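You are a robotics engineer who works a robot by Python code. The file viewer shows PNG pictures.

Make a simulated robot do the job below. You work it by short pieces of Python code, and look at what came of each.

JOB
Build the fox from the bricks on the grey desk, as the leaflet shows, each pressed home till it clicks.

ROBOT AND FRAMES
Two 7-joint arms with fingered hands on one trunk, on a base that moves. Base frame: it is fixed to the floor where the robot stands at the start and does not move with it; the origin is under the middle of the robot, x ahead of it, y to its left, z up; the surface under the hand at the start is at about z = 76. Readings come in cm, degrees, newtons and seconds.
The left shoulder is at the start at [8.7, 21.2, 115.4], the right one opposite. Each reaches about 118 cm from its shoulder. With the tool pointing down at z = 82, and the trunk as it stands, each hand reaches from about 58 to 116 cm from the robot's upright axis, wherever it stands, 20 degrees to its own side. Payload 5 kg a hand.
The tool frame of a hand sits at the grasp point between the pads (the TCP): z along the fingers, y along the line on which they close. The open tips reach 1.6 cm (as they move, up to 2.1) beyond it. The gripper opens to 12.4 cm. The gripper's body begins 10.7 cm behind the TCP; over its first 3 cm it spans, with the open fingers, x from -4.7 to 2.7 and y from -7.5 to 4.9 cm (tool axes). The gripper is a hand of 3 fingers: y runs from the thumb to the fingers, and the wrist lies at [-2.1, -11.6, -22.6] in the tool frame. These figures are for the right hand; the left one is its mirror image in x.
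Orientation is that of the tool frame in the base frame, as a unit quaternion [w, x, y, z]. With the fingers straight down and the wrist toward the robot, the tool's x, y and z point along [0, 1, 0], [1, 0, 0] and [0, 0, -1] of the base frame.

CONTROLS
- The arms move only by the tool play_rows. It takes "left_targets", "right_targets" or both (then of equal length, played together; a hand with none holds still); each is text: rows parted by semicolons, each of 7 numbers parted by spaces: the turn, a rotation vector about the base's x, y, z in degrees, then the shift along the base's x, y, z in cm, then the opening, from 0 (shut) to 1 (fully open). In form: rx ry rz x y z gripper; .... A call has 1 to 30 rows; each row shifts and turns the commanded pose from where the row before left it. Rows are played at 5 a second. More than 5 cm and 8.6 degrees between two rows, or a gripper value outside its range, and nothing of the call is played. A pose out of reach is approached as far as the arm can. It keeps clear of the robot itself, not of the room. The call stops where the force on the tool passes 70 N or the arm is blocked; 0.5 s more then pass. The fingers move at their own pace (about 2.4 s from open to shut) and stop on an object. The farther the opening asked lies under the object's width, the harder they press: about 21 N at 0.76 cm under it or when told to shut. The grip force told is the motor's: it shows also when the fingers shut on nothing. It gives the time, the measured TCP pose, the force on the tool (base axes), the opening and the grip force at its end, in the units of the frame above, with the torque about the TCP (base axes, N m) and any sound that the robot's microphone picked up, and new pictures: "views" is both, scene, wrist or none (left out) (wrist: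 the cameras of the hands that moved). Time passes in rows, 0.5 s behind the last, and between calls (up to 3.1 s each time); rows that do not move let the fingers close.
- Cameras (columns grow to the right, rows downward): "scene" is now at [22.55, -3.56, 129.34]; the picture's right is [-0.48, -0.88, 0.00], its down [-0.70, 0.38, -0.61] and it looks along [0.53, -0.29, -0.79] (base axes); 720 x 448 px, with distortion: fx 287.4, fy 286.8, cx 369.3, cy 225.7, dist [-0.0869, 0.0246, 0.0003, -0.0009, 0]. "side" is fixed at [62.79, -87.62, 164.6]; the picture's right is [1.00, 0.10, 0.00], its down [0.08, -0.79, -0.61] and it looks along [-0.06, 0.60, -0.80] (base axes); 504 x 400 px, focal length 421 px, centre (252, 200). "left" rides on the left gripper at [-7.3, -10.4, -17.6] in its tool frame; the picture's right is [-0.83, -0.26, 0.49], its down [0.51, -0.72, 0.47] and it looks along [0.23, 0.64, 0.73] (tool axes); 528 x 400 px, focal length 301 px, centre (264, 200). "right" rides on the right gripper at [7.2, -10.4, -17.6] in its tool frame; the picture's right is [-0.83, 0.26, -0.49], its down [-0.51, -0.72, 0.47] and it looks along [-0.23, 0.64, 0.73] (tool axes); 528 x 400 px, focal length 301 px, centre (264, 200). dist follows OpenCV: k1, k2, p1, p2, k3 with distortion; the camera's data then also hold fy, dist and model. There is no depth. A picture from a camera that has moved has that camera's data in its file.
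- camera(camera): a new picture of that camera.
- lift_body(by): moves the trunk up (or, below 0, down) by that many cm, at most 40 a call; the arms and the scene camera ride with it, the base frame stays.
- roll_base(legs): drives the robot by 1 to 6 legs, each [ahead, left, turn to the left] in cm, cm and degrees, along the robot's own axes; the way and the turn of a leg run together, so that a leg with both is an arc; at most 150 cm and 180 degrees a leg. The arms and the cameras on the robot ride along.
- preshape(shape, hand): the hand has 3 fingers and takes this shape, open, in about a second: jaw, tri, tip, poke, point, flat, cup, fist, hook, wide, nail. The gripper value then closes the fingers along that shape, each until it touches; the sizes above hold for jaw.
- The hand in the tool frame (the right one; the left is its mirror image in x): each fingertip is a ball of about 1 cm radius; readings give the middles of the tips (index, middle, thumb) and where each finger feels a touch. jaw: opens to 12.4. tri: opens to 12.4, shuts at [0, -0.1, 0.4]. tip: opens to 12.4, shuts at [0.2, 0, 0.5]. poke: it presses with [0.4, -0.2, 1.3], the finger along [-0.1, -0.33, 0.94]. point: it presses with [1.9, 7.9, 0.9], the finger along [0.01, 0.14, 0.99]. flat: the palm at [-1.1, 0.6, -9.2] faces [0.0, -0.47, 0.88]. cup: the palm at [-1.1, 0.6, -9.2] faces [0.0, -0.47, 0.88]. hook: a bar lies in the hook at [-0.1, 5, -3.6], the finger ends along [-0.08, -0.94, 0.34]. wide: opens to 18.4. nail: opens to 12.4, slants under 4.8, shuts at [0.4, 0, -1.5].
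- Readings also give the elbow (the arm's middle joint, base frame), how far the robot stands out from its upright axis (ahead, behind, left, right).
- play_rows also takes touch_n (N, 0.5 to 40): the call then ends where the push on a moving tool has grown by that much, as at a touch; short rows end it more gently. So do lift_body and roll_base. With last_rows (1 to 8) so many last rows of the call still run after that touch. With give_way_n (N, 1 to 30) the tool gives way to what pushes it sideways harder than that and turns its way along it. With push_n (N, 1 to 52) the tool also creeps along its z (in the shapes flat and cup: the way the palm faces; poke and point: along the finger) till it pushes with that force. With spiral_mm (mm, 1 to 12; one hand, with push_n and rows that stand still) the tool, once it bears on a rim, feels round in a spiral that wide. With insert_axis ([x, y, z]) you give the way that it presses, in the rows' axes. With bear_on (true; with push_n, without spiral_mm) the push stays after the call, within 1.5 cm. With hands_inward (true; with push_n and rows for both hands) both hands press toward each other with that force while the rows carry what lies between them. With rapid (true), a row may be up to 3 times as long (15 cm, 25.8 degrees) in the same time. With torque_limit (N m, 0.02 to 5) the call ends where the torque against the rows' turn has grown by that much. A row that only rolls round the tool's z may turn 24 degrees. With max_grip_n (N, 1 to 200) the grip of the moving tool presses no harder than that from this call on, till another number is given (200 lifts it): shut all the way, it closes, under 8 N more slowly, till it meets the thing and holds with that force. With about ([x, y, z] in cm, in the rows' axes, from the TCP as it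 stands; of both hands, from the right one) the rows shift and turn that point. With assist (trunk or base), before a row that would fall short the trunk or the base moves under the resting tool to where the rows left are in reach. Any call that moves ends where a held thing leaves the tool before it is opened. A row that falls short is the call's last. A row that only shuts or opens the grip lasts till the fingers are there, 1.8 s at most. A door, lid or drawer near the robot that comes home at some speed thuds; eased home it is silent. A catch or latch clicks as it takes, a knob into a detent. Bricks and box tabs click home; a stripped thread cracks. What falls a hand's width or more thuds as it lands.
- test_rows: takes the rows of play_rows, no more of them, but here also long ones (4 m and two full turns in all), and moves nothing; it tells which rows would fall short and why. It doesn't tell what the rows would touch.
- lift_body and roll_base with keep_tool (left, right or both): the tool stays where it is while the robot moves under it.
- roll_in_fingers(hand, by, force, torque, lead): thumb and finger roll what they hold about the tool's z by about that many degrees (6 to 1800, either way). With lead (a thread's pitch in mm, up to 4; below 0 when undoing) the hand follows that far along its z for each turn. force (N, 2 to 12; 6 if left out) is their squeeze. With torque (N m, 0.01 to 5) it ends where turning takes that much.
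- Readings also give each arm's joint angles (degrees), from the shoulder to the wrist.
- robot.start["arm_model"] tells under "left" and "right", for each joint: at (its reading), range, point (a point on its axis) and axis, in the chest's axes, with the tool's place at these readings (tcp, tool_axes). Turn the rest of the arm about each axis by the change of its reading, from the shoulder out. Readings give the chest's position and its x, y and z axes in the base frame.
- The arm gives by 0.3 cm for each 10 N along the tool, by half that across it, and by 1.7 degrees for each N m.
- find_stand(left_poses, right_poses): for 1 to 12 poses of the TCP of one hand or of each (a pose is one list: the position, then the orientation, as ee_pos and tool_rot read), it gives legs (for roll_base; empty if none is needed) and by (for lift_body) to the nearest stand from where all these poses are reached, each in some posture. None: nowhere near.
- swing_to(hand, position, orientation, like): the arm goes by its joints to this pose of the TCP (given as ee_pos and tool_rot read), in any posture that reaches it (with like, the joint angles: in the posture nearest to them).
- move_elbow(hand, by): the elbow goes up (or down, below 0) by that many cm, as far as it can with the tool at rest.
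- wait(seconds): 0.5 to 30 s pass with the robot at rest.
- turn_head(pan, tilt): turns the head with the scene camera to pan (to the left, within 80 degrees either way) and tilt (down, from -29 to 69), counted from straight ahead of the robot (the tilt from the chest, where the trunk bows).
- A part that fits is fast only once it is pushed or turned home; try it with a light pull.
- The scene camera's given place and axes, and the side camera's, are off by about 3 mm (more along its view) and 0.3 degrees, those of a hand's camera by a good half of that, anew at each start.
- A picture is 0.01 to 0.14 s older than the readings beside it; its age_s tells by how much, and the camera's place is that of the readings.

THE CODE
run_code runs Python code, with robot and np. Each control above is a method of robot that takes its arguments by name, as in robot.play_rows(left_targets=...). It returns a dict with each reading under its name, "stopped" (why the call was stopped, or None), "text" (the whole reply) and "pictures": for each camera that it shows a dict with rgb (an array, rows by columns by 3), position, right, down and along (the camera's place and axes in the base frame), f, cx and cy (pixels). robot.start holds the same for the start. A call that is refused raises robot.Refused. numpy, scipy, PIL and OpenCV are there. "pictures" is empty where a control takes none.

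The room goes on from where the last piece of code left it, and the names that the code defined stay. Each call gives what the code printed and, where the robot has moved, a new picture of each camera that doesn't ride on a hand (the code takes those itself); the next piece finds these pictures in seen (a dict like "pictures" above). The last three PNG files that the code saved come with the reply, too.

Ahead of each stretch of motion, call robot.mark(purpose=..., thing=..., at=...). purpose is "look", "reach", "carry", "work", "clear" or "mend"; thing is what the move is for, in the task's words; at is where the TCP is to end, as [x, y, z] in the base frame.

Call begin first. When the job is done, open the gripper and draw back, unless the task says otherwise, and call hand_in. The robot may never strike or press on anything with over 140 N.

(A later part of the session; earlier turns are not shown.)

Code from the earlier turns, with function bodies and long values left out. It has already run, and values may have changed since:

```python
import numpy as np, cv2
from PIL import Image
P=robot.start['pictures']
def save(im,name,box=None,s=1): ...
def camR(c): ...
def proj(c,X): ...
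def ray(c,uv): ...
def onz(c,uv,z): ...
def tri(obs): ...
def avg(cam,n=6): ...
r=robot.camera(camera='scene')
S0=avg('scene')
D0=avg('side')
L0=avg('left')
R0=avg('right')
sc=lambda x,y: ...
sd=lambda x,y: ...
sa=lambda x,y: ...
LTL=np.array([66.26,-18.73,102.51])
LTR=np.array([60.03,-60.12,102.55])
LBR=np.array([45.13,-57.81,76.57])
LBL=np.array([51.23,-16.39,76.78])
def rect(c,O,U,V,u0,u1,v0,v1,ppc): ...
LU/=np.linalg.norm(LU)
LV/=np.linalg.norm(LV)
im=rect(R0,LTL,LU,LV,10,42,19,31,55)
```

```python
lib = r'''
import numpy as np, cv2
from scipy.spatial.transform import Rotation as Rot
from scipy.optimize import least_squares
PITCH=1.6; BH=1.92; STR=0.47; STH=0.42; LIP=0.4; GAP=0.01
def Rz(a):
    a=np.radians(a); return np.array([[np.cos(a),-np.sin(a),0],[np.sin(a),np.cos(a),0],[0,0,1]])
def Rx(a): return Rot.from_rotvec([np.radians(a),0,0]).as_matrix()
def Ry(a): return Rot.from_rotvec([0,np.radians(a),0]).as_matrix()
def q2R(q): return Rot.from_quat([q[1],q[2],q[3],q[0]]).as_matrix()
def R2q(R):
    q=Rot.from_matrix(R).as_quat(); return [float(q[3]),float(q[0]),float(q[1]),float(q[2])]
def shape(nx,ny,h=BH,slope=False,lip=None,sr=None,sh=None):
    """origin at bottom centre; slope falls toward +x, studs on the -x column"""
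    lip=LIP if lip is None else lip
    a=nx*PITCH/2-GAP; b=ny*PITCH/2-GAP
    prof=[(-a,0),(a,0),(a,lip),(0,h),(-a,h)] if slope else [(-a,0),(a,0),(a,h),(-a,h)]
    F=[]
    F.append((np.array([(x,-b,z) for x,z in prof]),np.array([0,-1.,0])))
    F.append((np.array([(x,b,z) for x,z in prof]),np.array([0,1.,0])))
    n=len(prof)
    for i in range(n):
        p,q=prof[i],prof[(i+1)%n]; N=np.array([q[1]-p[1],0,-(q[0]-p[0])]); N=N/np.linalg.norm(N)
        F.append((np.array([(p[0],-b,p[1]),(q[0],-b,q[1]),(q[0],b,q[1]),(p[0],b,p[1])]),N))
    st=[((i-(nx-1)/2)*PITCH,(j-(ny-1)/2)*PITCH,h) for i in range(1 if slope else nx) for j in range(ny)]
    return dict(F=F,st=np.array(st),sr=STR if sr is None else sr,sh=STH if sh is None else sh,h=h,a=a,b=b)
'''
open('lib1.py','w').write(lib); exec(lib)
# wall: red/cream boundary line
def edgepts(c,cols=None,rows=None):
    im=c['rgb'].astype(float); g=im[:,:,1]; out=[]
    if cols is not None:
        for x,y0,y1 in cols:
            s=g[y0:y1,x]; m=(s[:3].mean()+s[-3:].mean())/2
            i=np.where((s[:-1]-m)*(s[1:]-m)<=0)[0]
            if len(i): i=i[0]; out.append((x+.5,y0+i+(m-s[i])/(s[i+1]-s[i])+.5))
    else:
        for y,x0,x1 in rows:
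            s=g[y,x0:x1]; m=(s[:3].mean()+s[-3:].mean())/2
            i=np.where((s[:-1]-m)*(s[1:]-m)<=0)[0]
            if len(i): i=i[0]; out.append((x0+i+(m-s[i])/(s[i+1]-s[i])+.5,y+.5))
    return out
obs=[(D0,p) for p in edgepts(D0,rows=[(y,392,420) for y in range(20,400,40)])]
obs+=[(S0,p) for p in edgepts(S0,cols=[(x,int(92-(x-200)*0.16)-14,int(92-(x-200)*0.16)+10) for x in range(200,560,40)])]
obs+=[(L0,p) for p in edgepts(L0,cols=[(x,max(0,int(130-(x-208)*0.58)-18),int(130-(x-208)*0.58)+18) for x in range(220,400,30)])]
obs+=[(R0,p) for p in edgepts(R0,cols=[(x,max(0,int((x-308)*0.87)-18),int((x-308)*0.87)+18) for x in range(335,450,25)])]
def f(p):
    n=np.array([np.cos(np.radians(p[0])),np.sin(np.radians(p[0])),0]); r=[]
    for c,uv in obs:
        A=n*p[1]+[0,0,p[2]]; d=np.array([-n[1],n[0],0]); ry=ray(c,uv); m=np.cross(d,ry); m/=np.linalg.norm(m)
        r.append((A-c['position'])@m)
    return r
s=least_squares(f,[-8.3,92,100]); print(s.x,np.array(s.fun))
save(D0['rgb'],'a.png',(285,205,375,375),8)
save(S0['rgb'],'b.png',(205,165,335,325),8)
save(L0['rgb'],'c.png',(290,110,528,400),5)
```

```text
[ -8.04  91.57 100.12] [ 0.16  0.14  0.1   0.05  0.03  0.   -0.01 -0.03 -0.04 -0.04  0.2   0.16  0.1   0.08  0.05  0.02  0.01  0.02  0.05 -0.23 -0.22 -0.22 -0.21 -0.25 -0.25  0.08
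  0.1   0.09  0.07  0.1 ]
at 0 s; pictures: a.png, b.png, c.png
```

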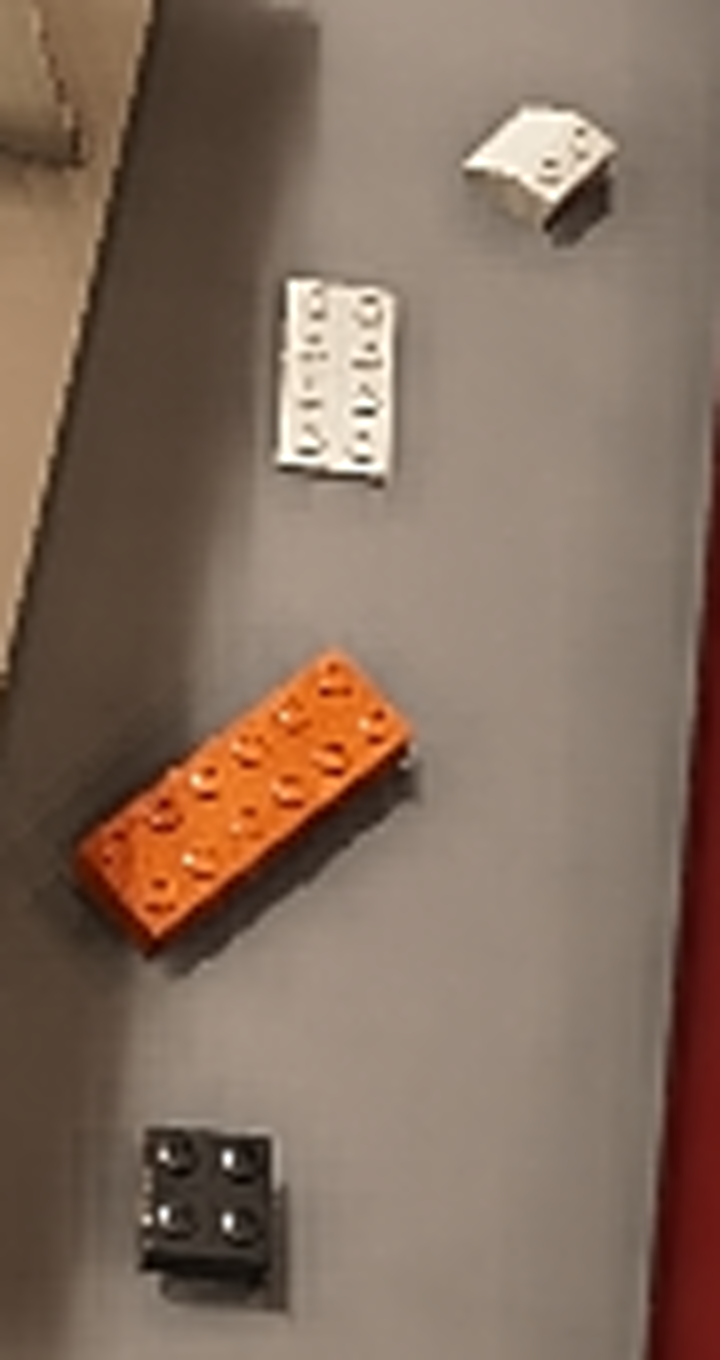

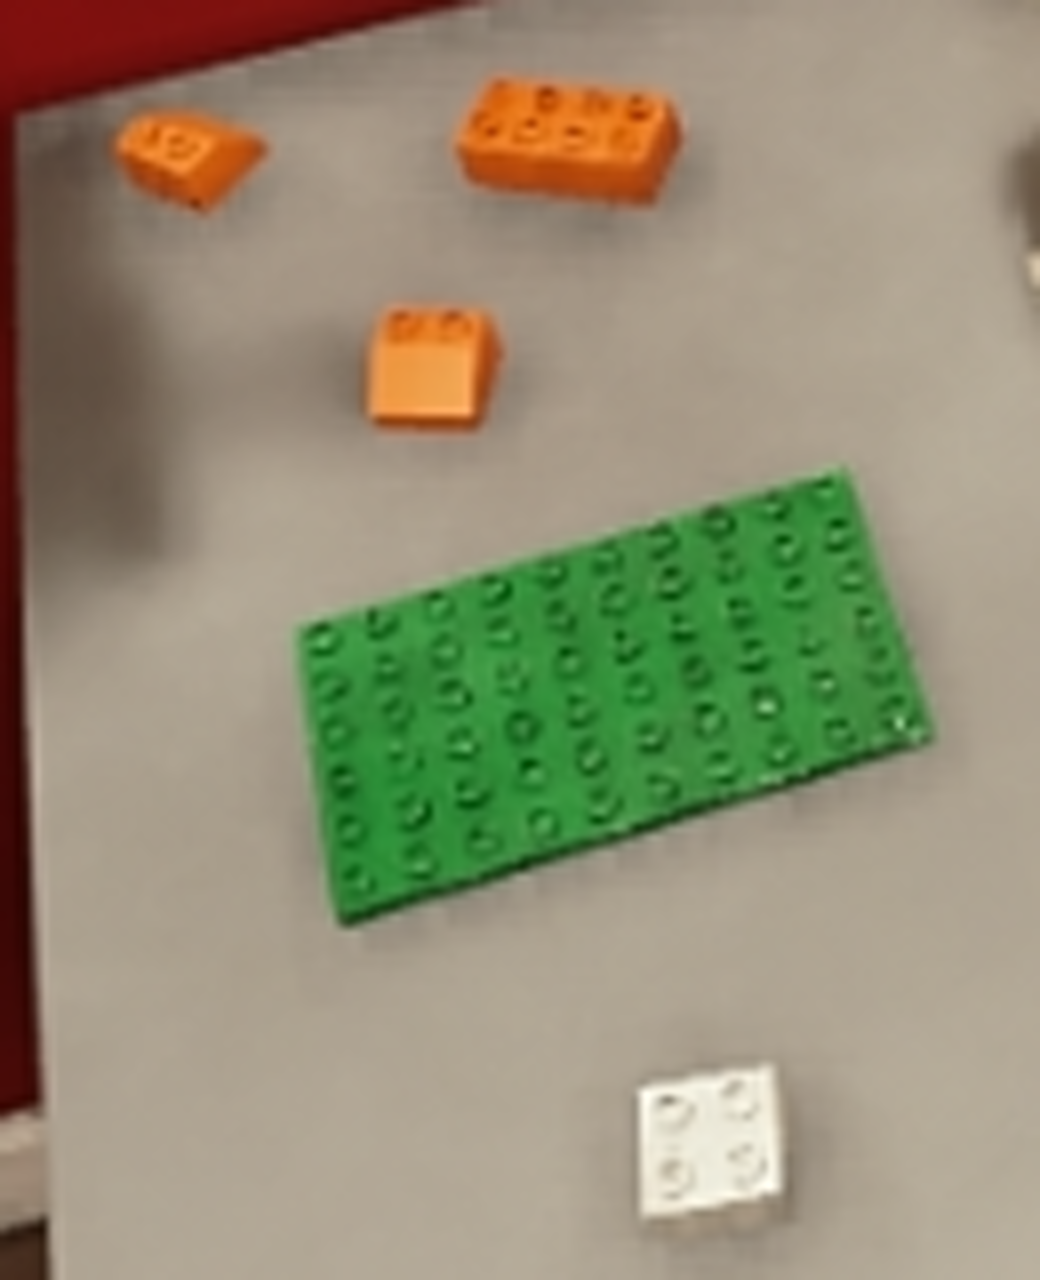

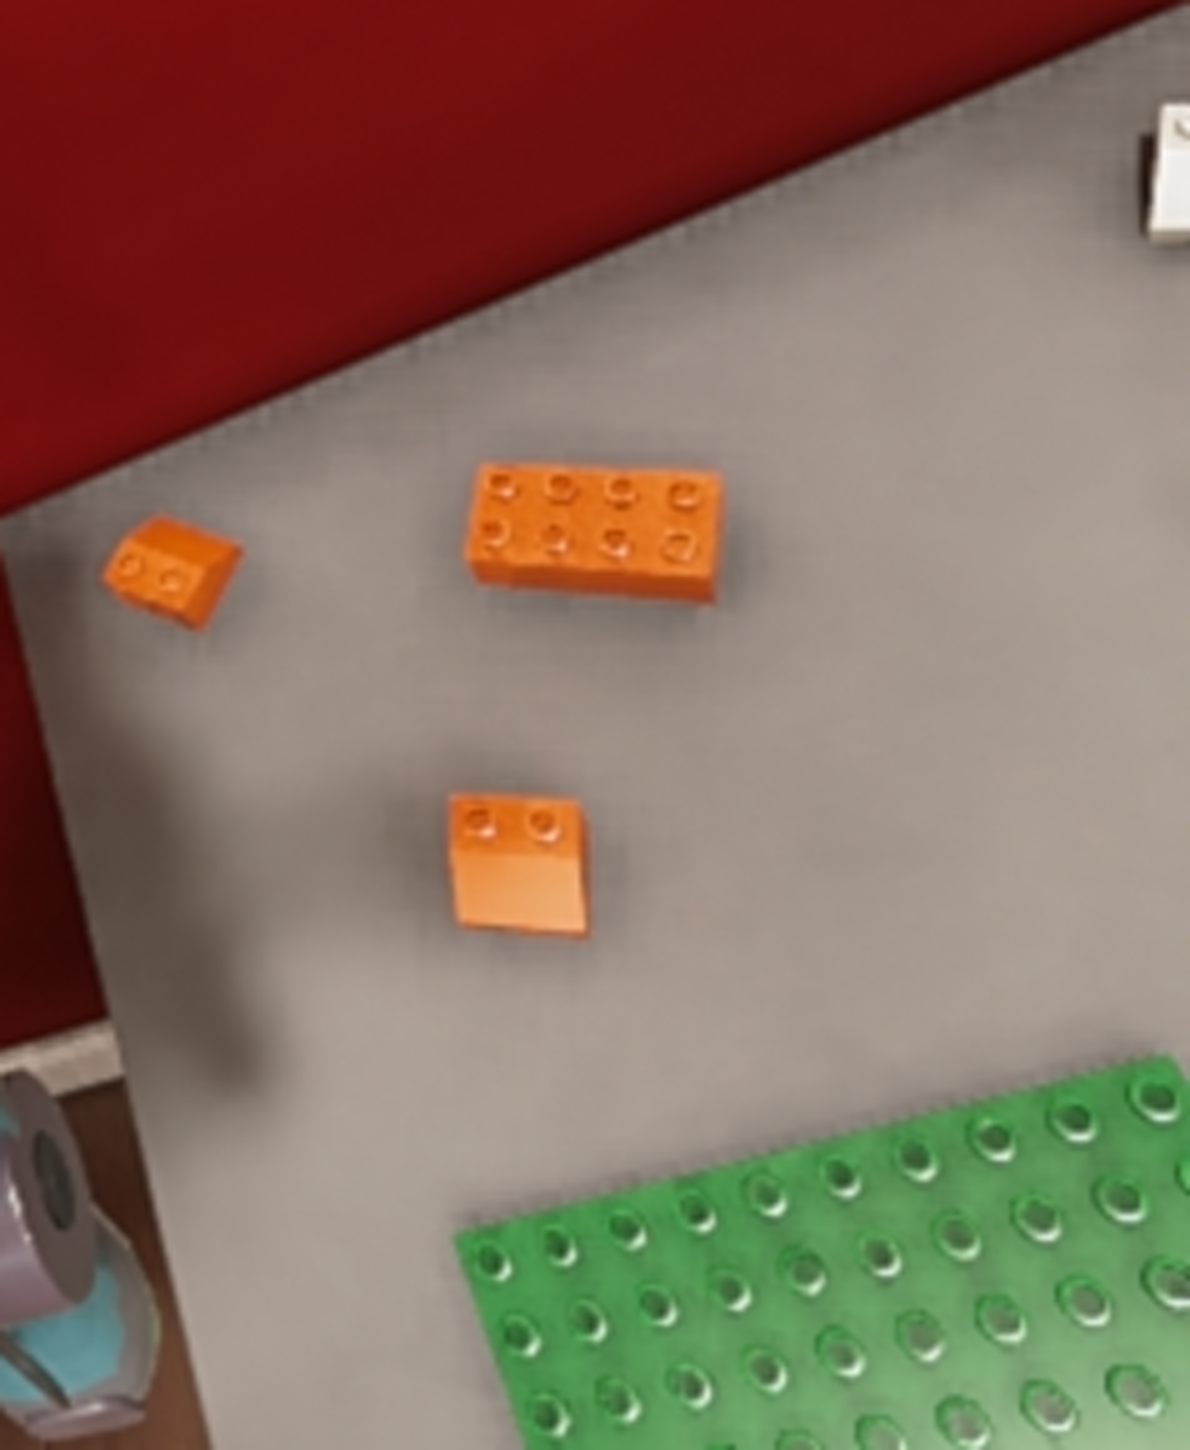

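```python
lib2 = r'''
from scipy.ndimage import map_coordinates, gaussian_filter
def edges_of(sh):
    E={}
    for fi,(V,N) in enumerate(sh['F']):
        for i in range(len(V)):
            a,b=tuple(np.round(V[i],4)),tuple(np.round(V[(i+1)%len(V)],4))
            E.setdefault(tuple(sorted([a,b])),[]).append(fi)
    return [(np.array(k[0]),np.array(k[1]),v) for k,v in E.items()]
def vis_edges(sh,R,t,c):
    e=R.T@(c['position']-t); fv=[(e-V[0])@N>0.02*np.linalg.norm(e) for V,N in sh['F']]
    return [(a,b,sum(fv[i] for i in fs)) for a,b,fs in edges_of(sh) if any(fv[i] for i in fs)]
def draw(c,items,name,box=None,s=6,gain=1.,studs=True,pts=None,pad=18,both=False):
    if box is None:
        pp=np.vstack([proj(c,np.vstack([V for V,N in sh['F']])@R.T+t) for sh,R,t in items])
        box=(int(max(0,pp[:,0].min()-pad)),int(max(0,pp[:,1].min()-pad)),int(min(c['rgb'].shape[1],pp[:,0].max()+pad)),int(min(c['rgb'].shape[0],pp[:,1].max()+pad)))
    im=c['rgb'][box[1]:box[3],box[0]:box[2]]
    im=np.clip(255*(im/255.)**(1/gain),0,255).astype(np.uint8)
    im=np.ascontiguousarray(cv2.resize(im,None,fx=s,fy=s,interpolation=cv2.INTER_CUBIC)); im0=im.copy()
    T=lambda X:(((proj(c,X)-box[:2])*s-.5)*16).astype(np.int32)
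    for sh,R,t in items:
        for a,b,k in vis_edges(sh,R,t,c):
            cv2.polylines(im,[T(np.linspace(a,b,5)@R.T+t)],False,(0,255,255),1,cv2.LINE_AA,4)
        if studs:
            th=np.linspace(0,2*np.pi,20)
            for p in sh['st']:
                X=p+np.stack([sh['sr']*.85*np.cos(th),sh['sr']*.85*np.sin(th),0*th+sh['sh']],1)
                cv2.polylines(im,[T(X@R.T+t)],False,(255,0,255),1,cv2.LINE_AA,4)
    if pts is not None:
        for p in pts: cv2.circle(im,tuple(int(v) for v in ((np.array(p)-box[:2])*s-.5)*16),24,(255,255,0),-1,cv2.LINE_AA,4)
    if both: im=np.hstack([im0,im])
    if name: Image.fromarray(im).save(name)
    return im
def measure(sh,R,t,c,rng,mask=None,inner=True,minmag=6,skip=None):
    if '_f' not in c: c['_f']=[gaussian_filter(c['rgb'][:,:,k].astype(float),0.4) for k in range(3)]
    H,W=c['rgb'].shape[:2]; out=[]
    for a,b,k in vis_edges(sh,R,t,c):
        if k==2 and not inner: continue
        if skip is not None and skip(a,b): continue
        pa,pb=proj(c,np.array([a,b])@R.T+t); L=np.linalg.norm(pb-pa)
        if L<4: continue
        n=max(1,int((L-3)/2)); d=(pb-pa)/L; nn=np.array([-d[1],d[0]])
        for s in (np.arange(n)+.5)/n*(1-3/L)+1.5/L:
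            X=a+(b-a)*s; p=proj(c,R@X+t)[0]
            if not(4<p[0]<W-4 and 4<p[1]<H-4): continue
            if mask is not None and mask[int(p[1]),int(p[0])]: continue
            o=np.arange(-rng-1,rng+1.01,.25)
            G=p-.5+o[:,None,None]*nn+np.array([-1,0,1.])[None,:,None]*d
            pr=np.stack([map_coordinates(ch,[G[...,1],G[...,0]],order=1).mean(1) for ch in c['_f']],1)
            g=np.linalg.norm(pr[4:]-pr[:-4],axis=1); oo=o[2:-2]
            w=g*np.exp(-.5*(oo/(rng*1.2))**2)
            pk=[i for i in range(1,len(g)-1) if g[i]>=g[i-1] and g[i]>=g[i+1]]
            if not pk: continue
            i=max(pk,key=lambda i:w[i])
            if g[i]<minmag: continue
            j=slice(max(0,i-3),i+4); gg=np.clip(g[j]-.7*g[i],0,None); off=(gg*oo[j]).sum()/gg.sum()
            out.append((X,p+off*nn,nn,min(1,g[i]/30)))
    return out
def fit(sh,pose,p0,cams,rngs=(3,2,1.5,1.2),masks=None,prior=None,**kw):
    p=np.array(p0,float); masks=masks or [None]*len(cams)
    for rng in rngs:
        R,t=pose(p); M=[measure(sh,R,t,c,rng,m,**kw) for c,m in zip(cams,masks)]
        A=[(c,np.array([m[0] for m in mm]),np.array([m[1] for m in mm]),np.array([m[2] for m in mm]),np.array([m[3] for m in mm])) for c,mm in zip(cams,M) if mm]
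        def f(p):
            R,t=pose(p); r=[((proj(c,X@R.T+t)-U)*N).sum(1)*w for c,X,U,N,w in A]
            return np.concatenate(r)
        def g(p):
            r=f(p); sc_=0.15*rng+.1; r=np.sign(r)*sc_*np.sqrt(np.log1p((r/sc_)**2))
            return r if prior is None else np.concatenate([r,(p-np.array(p0))/np.array(prior)*.4])
        s=least_squares(g,p,diff_step=None,x_scale='jac'); p=s.x
    r=f(p); sd_=np.sqrt(np.diag(np.linalg.pinv(s.jac.T@s.jac)))*.4
    return p,dict(n=len(r),med=round(float(np.median(abs(r))),2),sd=sd_,pts=[a[2] for a in A])
def flat(z): return lambda p:(Rz(p[2]),np.array([p[0],p[1],z]))
def flatz(p): return Rz(p[2]),np.array([p[0],p[1],p[3]])
'''
open('lib2.py','w').write(lib2); exec(lib2)
STH=0.36
SH=dict(plate=shape(10,6,.64),o26=shape(6,2),blk=shape(2,2),w22=shape(2,2),wpl=shape(4,2,.64),o24=shape(4,2))
for k in ['wsl','slA','slB','slC','slD']: SH[k]=shape(2,2,slope=True)
da=lambda x,y:(285+x/8,205+y/8)
for n,ps,z in [('o26',[(78,860),(335,650),(412,735),(150,935)],77.9),('blk',[(145,1128),(272,1137),(268,1260),(140,1248)],77.9),('wpl',[(288,278),(397,288),(388,478),(275,465)],76.6),('wsl',[(570,110),(618,148),(548,205),(510,180)],77.9)]:
    print(n,np.array([onz(D0,da(*p),z) for p in ps])[:,:2].tolist())
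lc=lambda x,y:(290+x/5,110+y/5)
for n,ps in [('slC',[(450,795),(580,800),(582,857),(450,852)]),('slD',[(102,578),(192,602),(212,565),(125,540)]),('o24',[(478,463),(720,472),(712,570),(465,555)])]:
    print(n,np.round(np.array([onz(L0,lc(*p),77.9) for p in ps])[:,:2],2).tolist())
save(D0['rgb'],'a.png',(180,175,215,210),16)
save(D0['rgb'],'b.png',(132,293,167,328),16)
save(np.hstack([S0['rgb'][268:308,375:415],S0['rgb'][217:257,510:550]]),'c.png',None,14)
```

```text
o26 [[68.51922859218604, -51.27037796449581], [75.46289146881685, -44.43414026028245], [77.54419268463278, -46.78891562026513], [70.49117744387476, -53.16585094171245]]
blk [[70.47583321803148, -58.27768331165029], [73.71069694466544, -58.195088333952974], [73.61171910002079, -61.271645225107264], [70.41965691626147, -61.2864150207633]]
wpl [[74.35747320489783, -31.464869008103534], [77.6726083441116, -31.50489215949144], [77.2643166733069, -38.1089573610235], [73.95885008027633, -37.99504982678197]]
wsl [[82.9845698368241, -25.253128486818483], [84.3907726581416, -26.557396999598495], [82.12526420129387, -28.89221202912462], [81.0049425385068, -28.078656492957542]]
slC [[76.3, -0.77], [74.69, -3.56], [73.39, -2.84], [74.94, -0.02]]
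slD [[87.73, 5.38], [85.33, 3.1], [86.15, 2.0], [88.58, 4.15]]
o24 [[84.79, -6.38], [80.96, -11.42], [78.59, -9.66], [82.35, -4.59]]
at 0 s; pictures: a.png, b.png, c.png
```

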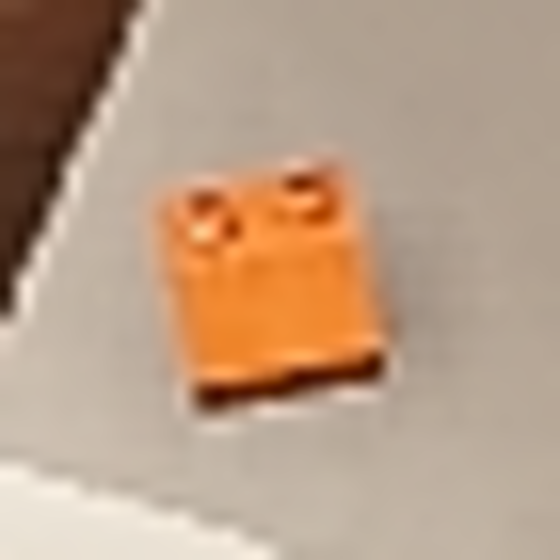

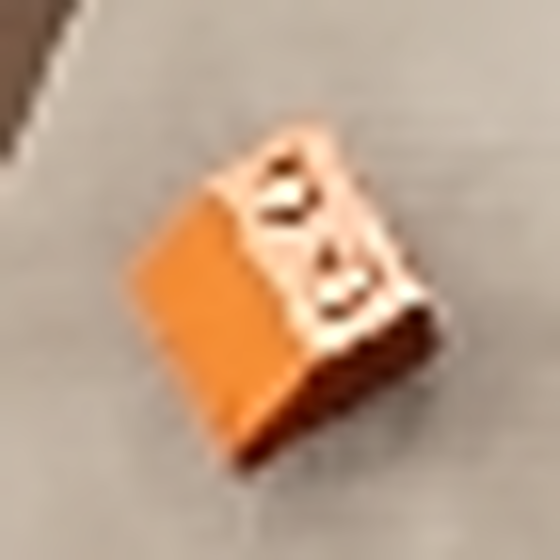

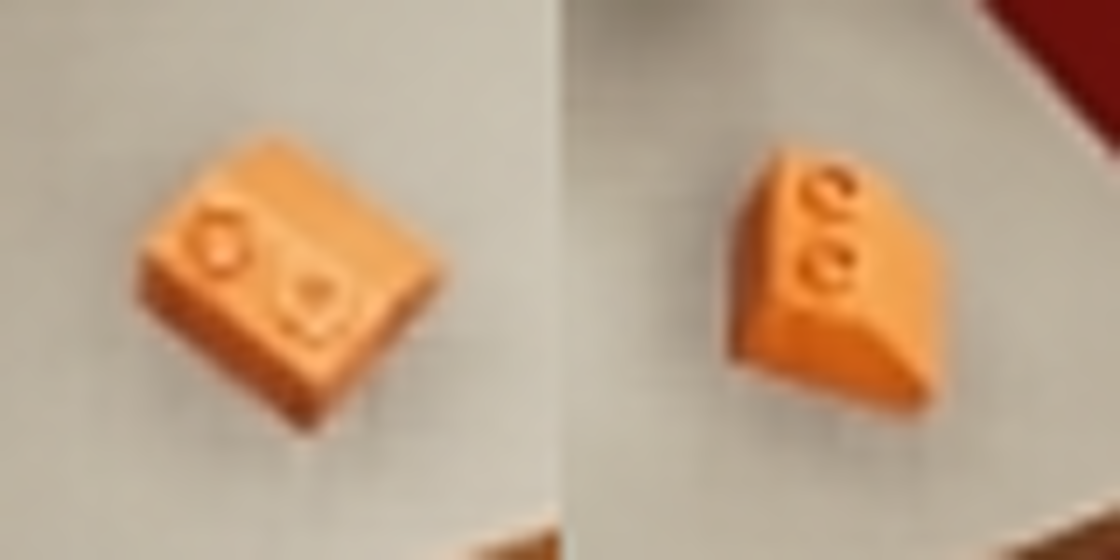

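```python
ZD=76.0
init=dict(o26=(73.0,-48.9,43.5),blk=(72.05,-59.75,0),wpl=(75.8,-34.8,86.5),wsl=(82.1,-26.7,136),slA=(41.7,-20.3,-65),slB=(37.4,-53.5,-135),slC=(74.2,-1.4,150),slD=(87.5,3.1,-45),o24=(81.7,-8.0,53),w22=(46.7,-.6,-20),plate=(61.5,-2.7,82))
cams=dict(o26='D',blk='D',wpl='D',wsl='DL',slA='DS',slB='DS',slC='DSL',slD='DSL',o24='DSL',w22='DS',plate='SL')
CC=dict(D=D0,S=S0,L=L0); POSE={}; tiles=[]
for k in init:
    res=[]
    for cn in cams[k]:
        if k=='wsl' and cn=='L':
            tiles.append(cv2.resize(draw(L0,[(SH[k],*flat(ZD)(res[0]))],None,pad=12),(300,300))); continue
        p,inf=fit(SH[k],flat(ZD),init[k],[CC[cn]],rngs=(3,3,2,1.5,1.2))
        print(k,cn,p,inf['n'],inf['med'],inf['sd']); res.append(p)
        tiles.append(cv2.resize(draw(CC[cn],[(SH[k],*flat(ZD)(p))],None,pad=6,s=10),(300,300),interpolation=cv2.INTER_AREA))
    POSE[k]=np.mean(res,0)
while len(tiles)%6: tiles.append(tiles[0]*0)
Image.fromarray(np.vstack([np.hstack(tiles[i:i+6]) for i in range(0,len(tiles),6)])).save('a.png')
```

```text
o26 D [ 73.05 -48.8   43.14] 62 0.08 [0.02 0.02 0.32]
blk D [ 72.47 -59.78   0.15] 35 0.24 [0.03 0.03 1.5 ]
wpl D [ 75.84 -34.76  87.33] 42 0.14 [0.02 0.04 0.79]
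wsl D [ 82.11 -26.56 138.99] 21 0.3 [0.07 0.06 2.33]
slA D [ 41.64 -20.3  -69.76] 26 0.16 [0.04 0.06 2.15]
slA S [ 41.79 -20.09 -69.14] 37 0.08 [0.03 0.03 1.43]
slB D [  37.07  -53.69 -140.3 ] 29 0.09 [0.03 0.03 1.45]
slB S [  37.21  -53.59 -138.95] 24 0.17 [0.04 0.04 1.71]
slC D [ 74.05  -1.7  150.07] 17 0.19 [0.06 0.07 2.5 ]
slC S [ 74.59  -1.41 148.64] 28 0.22 [0.05 0.04 2.27]
slC L [ 74.22  -1.41 148.4 ] 74 0.3 [0.02 0.01 0.65]
slD D [ 87.42   2.93 -51.64] 22 0.15 [0.05 0.06 2.93]
slD S [ 87.9    3.23 -53.74] 22 0.18 [0.06 0.05 2.64]
slD L [ 87.42   3.24 -52.52] 47 0.23 [0.03 0.02 1.14]
o24 D [81.5  -8.41 53.06] 36 0.16 [0.04 0.05 0.95]
o24 S [81.81 -8.08 52.92] 42 0.16 [0.04 0.04 1.1 ]
o24 L [81.57 -7.99 52.64] 90 0.26 [0.01 0.01 0.34]
w22 D [ 46.77  -1.08 -10.17] 18 0.24 [0.06 0.07 4.43]
w22 S [ 46.92  -0.73 -17.3 ] 39 0.19 [0.03 0.03 1.38]
plate S [61.34 -2.62 82.47] 139 0.17 [0.01 0.02 0.18]
plate L [61.28 -2.72 82.67] 95 0.06 [0.01 0.01 0.07]
at 0 s; pictures: a.png
```

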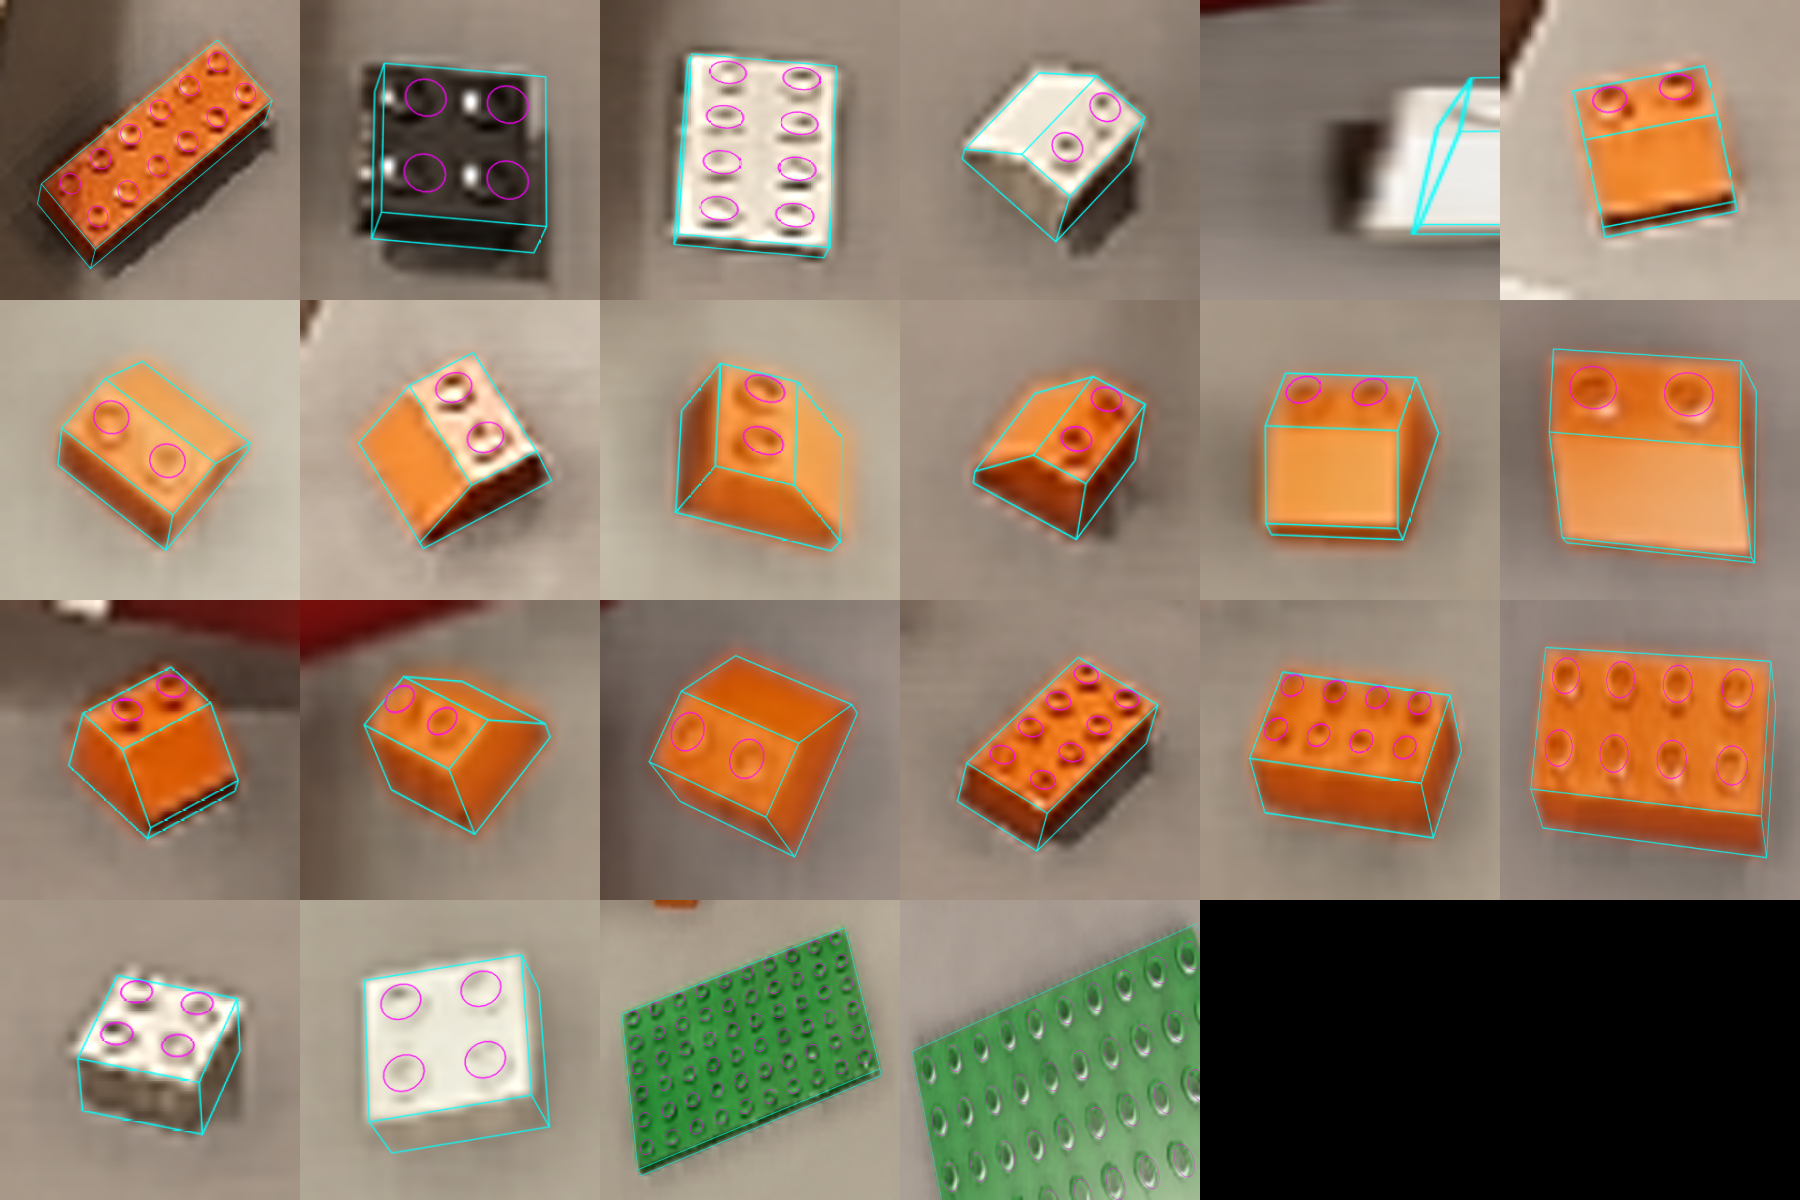

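```python
POSE.update(blk=np.array([72.05,-59.75,-1]),wsl=np.array([82.15,-26.4,139]),slC=np.array([74.25,-1.4,148.4]),slD=np.array([87.45,3.2,-52.5]),o24=np.array([81.6,-8.0,52.7]),w22=np.array([46.9,-.75,-17]),plate=np.array([61.3,-2.7,82.6]))
lib3=r'''
AM=robot.start['arm_model']
def rodr(a,th):
    K=np.array([[0,-a[2],a[1]],[a[2],0,-a[0]],[-a[1],a[0],0]]); return np.eye(3)+np.sin(th)*K+(1-np.cos(th))*K@K
_AM={h:dict(at=np.array(m['at']),pt=np.array(m['point']),ax=np.array([np.array(a)/np.linalg.norm(a) for a in m['axis']]),tcp=np.array(m['tcp']),R=Rot.from_matrix(np.array(m['tool_axes']).T).as_matrix(),rng=np.array(m['range'])) for h,m in AM.items()}
def chest(r): return np.array(r['chest position'],float),Rot.from_matrix(np.array(r['chest axes']).T).as_matrix()
def fk(h,q,ch):
    m=_AM[h]; t,R=ch[0].copy(),ch[1].copy(); pts=[];axs=[]
    for i in range(7):
        pts.append(R@m['pt'][i]+t); axs.append(R@m['ax'][i])
        Q=rodr(m['ax'][i],np.radians(q[i]-m['at'][i])); t=t+R@(m['pt'][i]-Q@m['pt'][i]); R=R@Q
    return R@m['tcp']+t,R@m['R'],np.array(pts),np.array(axs)
def Rtool(psi,roll=0,pitch=0):
    """psi: heading of tool y; roll: about tool y; pitch: about tool x"""
    return Rz(psi)@np.array([[0,1,0],[1,0,0],[0,0,-1.]])@Rx(pitch)@Ry(roll)
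WA=np.radians(-8.05); UU=np.array([np.cos(WA),np.sin(WA),0]); VV=np.array([-np.sin(WA),np.cos(WA),0])
def uvz(X): X=np.array(X,float); return np.stack([X@UU,X@VV,X[...,2]],-1)
HS=[((-2.1,-11.6,-22.6),5.6),((-2.1,-8.9,-19.0),4.4),((-1.8,-6.3,-15.6),3.9),((-1.5,-3.6,-13.2),3.7),((-1.0,-0.8,-11.5),3.4),((-.7,1.8,-9.8),3.0),
    ((-.5,3.6,-8.2),2.7),((0,-5.2,-9.5),2.3),((7.2,-10.8,-18.2),2.5),((3.5,-10.5,-20),2.3)]
def handsph(h,w):
    S=list(HS); s=w/2+1
    for x in (.9,-1.6):
        S+=[((x,4.2+.3*s,-4.8),1.5),((x,2+.8*s,-2.2),1.3)]
    S+=[((0,-4.0-.4*s,-6),1.9),((0,-2-.75*s,-2.8),1.5)]
    C=np.array([a for a,b in S]); r=np.array([b for a,b in S])
    if h=='left': C=C*[-1,1,1]
    return C,r
def armsph(pts):
    sh,el,wr=pts[1],pts[3],pts[5]; C=[];r=[]
    for s in np.linspace(.12,1,9): C.append(wr+(pts[4]+(pts[4]-wr)*0.45-wr)*s); r.append(5.0+1.8*min(1,s*1.5))
    C.append(el); r.append(7.5)
    for s in np.linspace(.2,.9,5): C.append(el+(sh-el)*s); r.append(7)
    return np.array(C),np.array(r)
_l=uvz(np.array([LTL,LTR,LBR,LBL])); LV0,LV1=_l[:,1].min(),_l[:,1].max(); LUT=_l[:2,0].mean(); LUB=_l[2:,0].mean()
def segd(P,a,b):
    a=np.array(a,float);b=np.array(b,float); s=np.clip(((P-a)@(b-a))/((b-a)@(b-a)),0,1); return np.linalg.norm(P-a-s[:,None]*(b-a),axis=1)
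def envd(X):
    Q=uvz(X); P=Q[:,[0,2]]; dv=np.maximum(0,np.maximum(LV0-Q[:,1],Q[:,1]-LV1))
    d1=np.hypot(segd(P,(LUB,76.6),(LUT,102.55)),dv)-.2
    d2=np.hypot(segd(P,(LUB,76.2),(72.2,76.2)),dv)-.3
    dg=np.minimum(*[np.hypot(segd(P,(71,76.5),(64.5,95)),abs(Q[:,1]-v)) for v in (-17.5,-42.5)])-.3
    dw=91.55-Q[:,0]
    dd=np.sqrt(np.maximum(0,39.7-Q[:,0])**2+np.maximum(0,np.maximum(-54.8-Q[:,1],Q[:,1]-21.8))**2+np.maximum(0,Q[:,2]-76)**2)
    return np.stack([d1,np.minimum(d2,dg),dw,dd],1)
def handclear(h,p,R,w=5,detail=False):
    C,r=handsph(h,w); D=envd(C@R.T+p)-r[:,None]; D[10:,3]+=1.5; D[10:,1]+=.3
    if detail:
        i,j=np.unravel_index(D.argmin(),D.shape); return round(D.min(),1),int(i),['leaflet','stand','wall','desk'][j]
    return D.min()
'''
open('lib3.py','w').write(lib3); exec(lib3)
st=robot.start; ch=chest(st); print(_l)
ims=[]
for c,s in ((S0,2),(D0,2.5)):
    im=np.ascontiguousarray(cv2.resize(c['rgb'],None,fx=s,fy=s,interpolation=cv2.INTER_CUBIC))
    for h in ('left','right'):
        p,R,pts,axs=fk(h,st[h+'_joint angles'],ch); print(p,pts[3],pts[5])
        C,r=handsph(h,12.4); C=C@R.T+p; C2,r2=armsph(pts)
        for X,rr in zip(np.vstack([C,C2]),np.r_[r,r2]):
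            v=X-c['position']; d=np.linalg.norm(v); v/=d
            if v@c['along']<.35 or d<rr*1.3: continue
            a=np.cross(v,[0,1,0.1]);a/=np.linalg.norm(a);b=np.cross(v,a); th=np.linspace(0,6.29,30)
            cv2.polylines(im,[(proj(c,X+rr*(np.outer(np.cos(th),a)+np.outer(np.sin(th),b)))*s).astype(np.int32)],True,(0,255,0),1,cv2.LINE_AA)
    ims.append(im)
save(ims[0],'a.png'); save(ims[1],'b.png')
```

```text
[[ 68.23  -9.27 102.51]
 [ 67.86 -51.12 102.55]
 [ 52.78 -50.92  76.57]
 [ 53.02  -9.05  76.78]]
[ 71.41   5.23 102.46] [48.7  39.21 96.29] [ 59.84   7.37 125.01]
[ 47.47 -50.52  97.28] [  7.55 -49.95 153.77] [ 35.89 -52.64 119.84]
[ 71.41   5.23 102.46] [48.7  39.21 96.29] [ 59.84   7.37 125.01]
[ 47.47 -50.52  97.28] [  7.55 -49.95 153.77] [ 35.89 -52.64 119.84]
at 0 s; pictures: a.png, b.png
```

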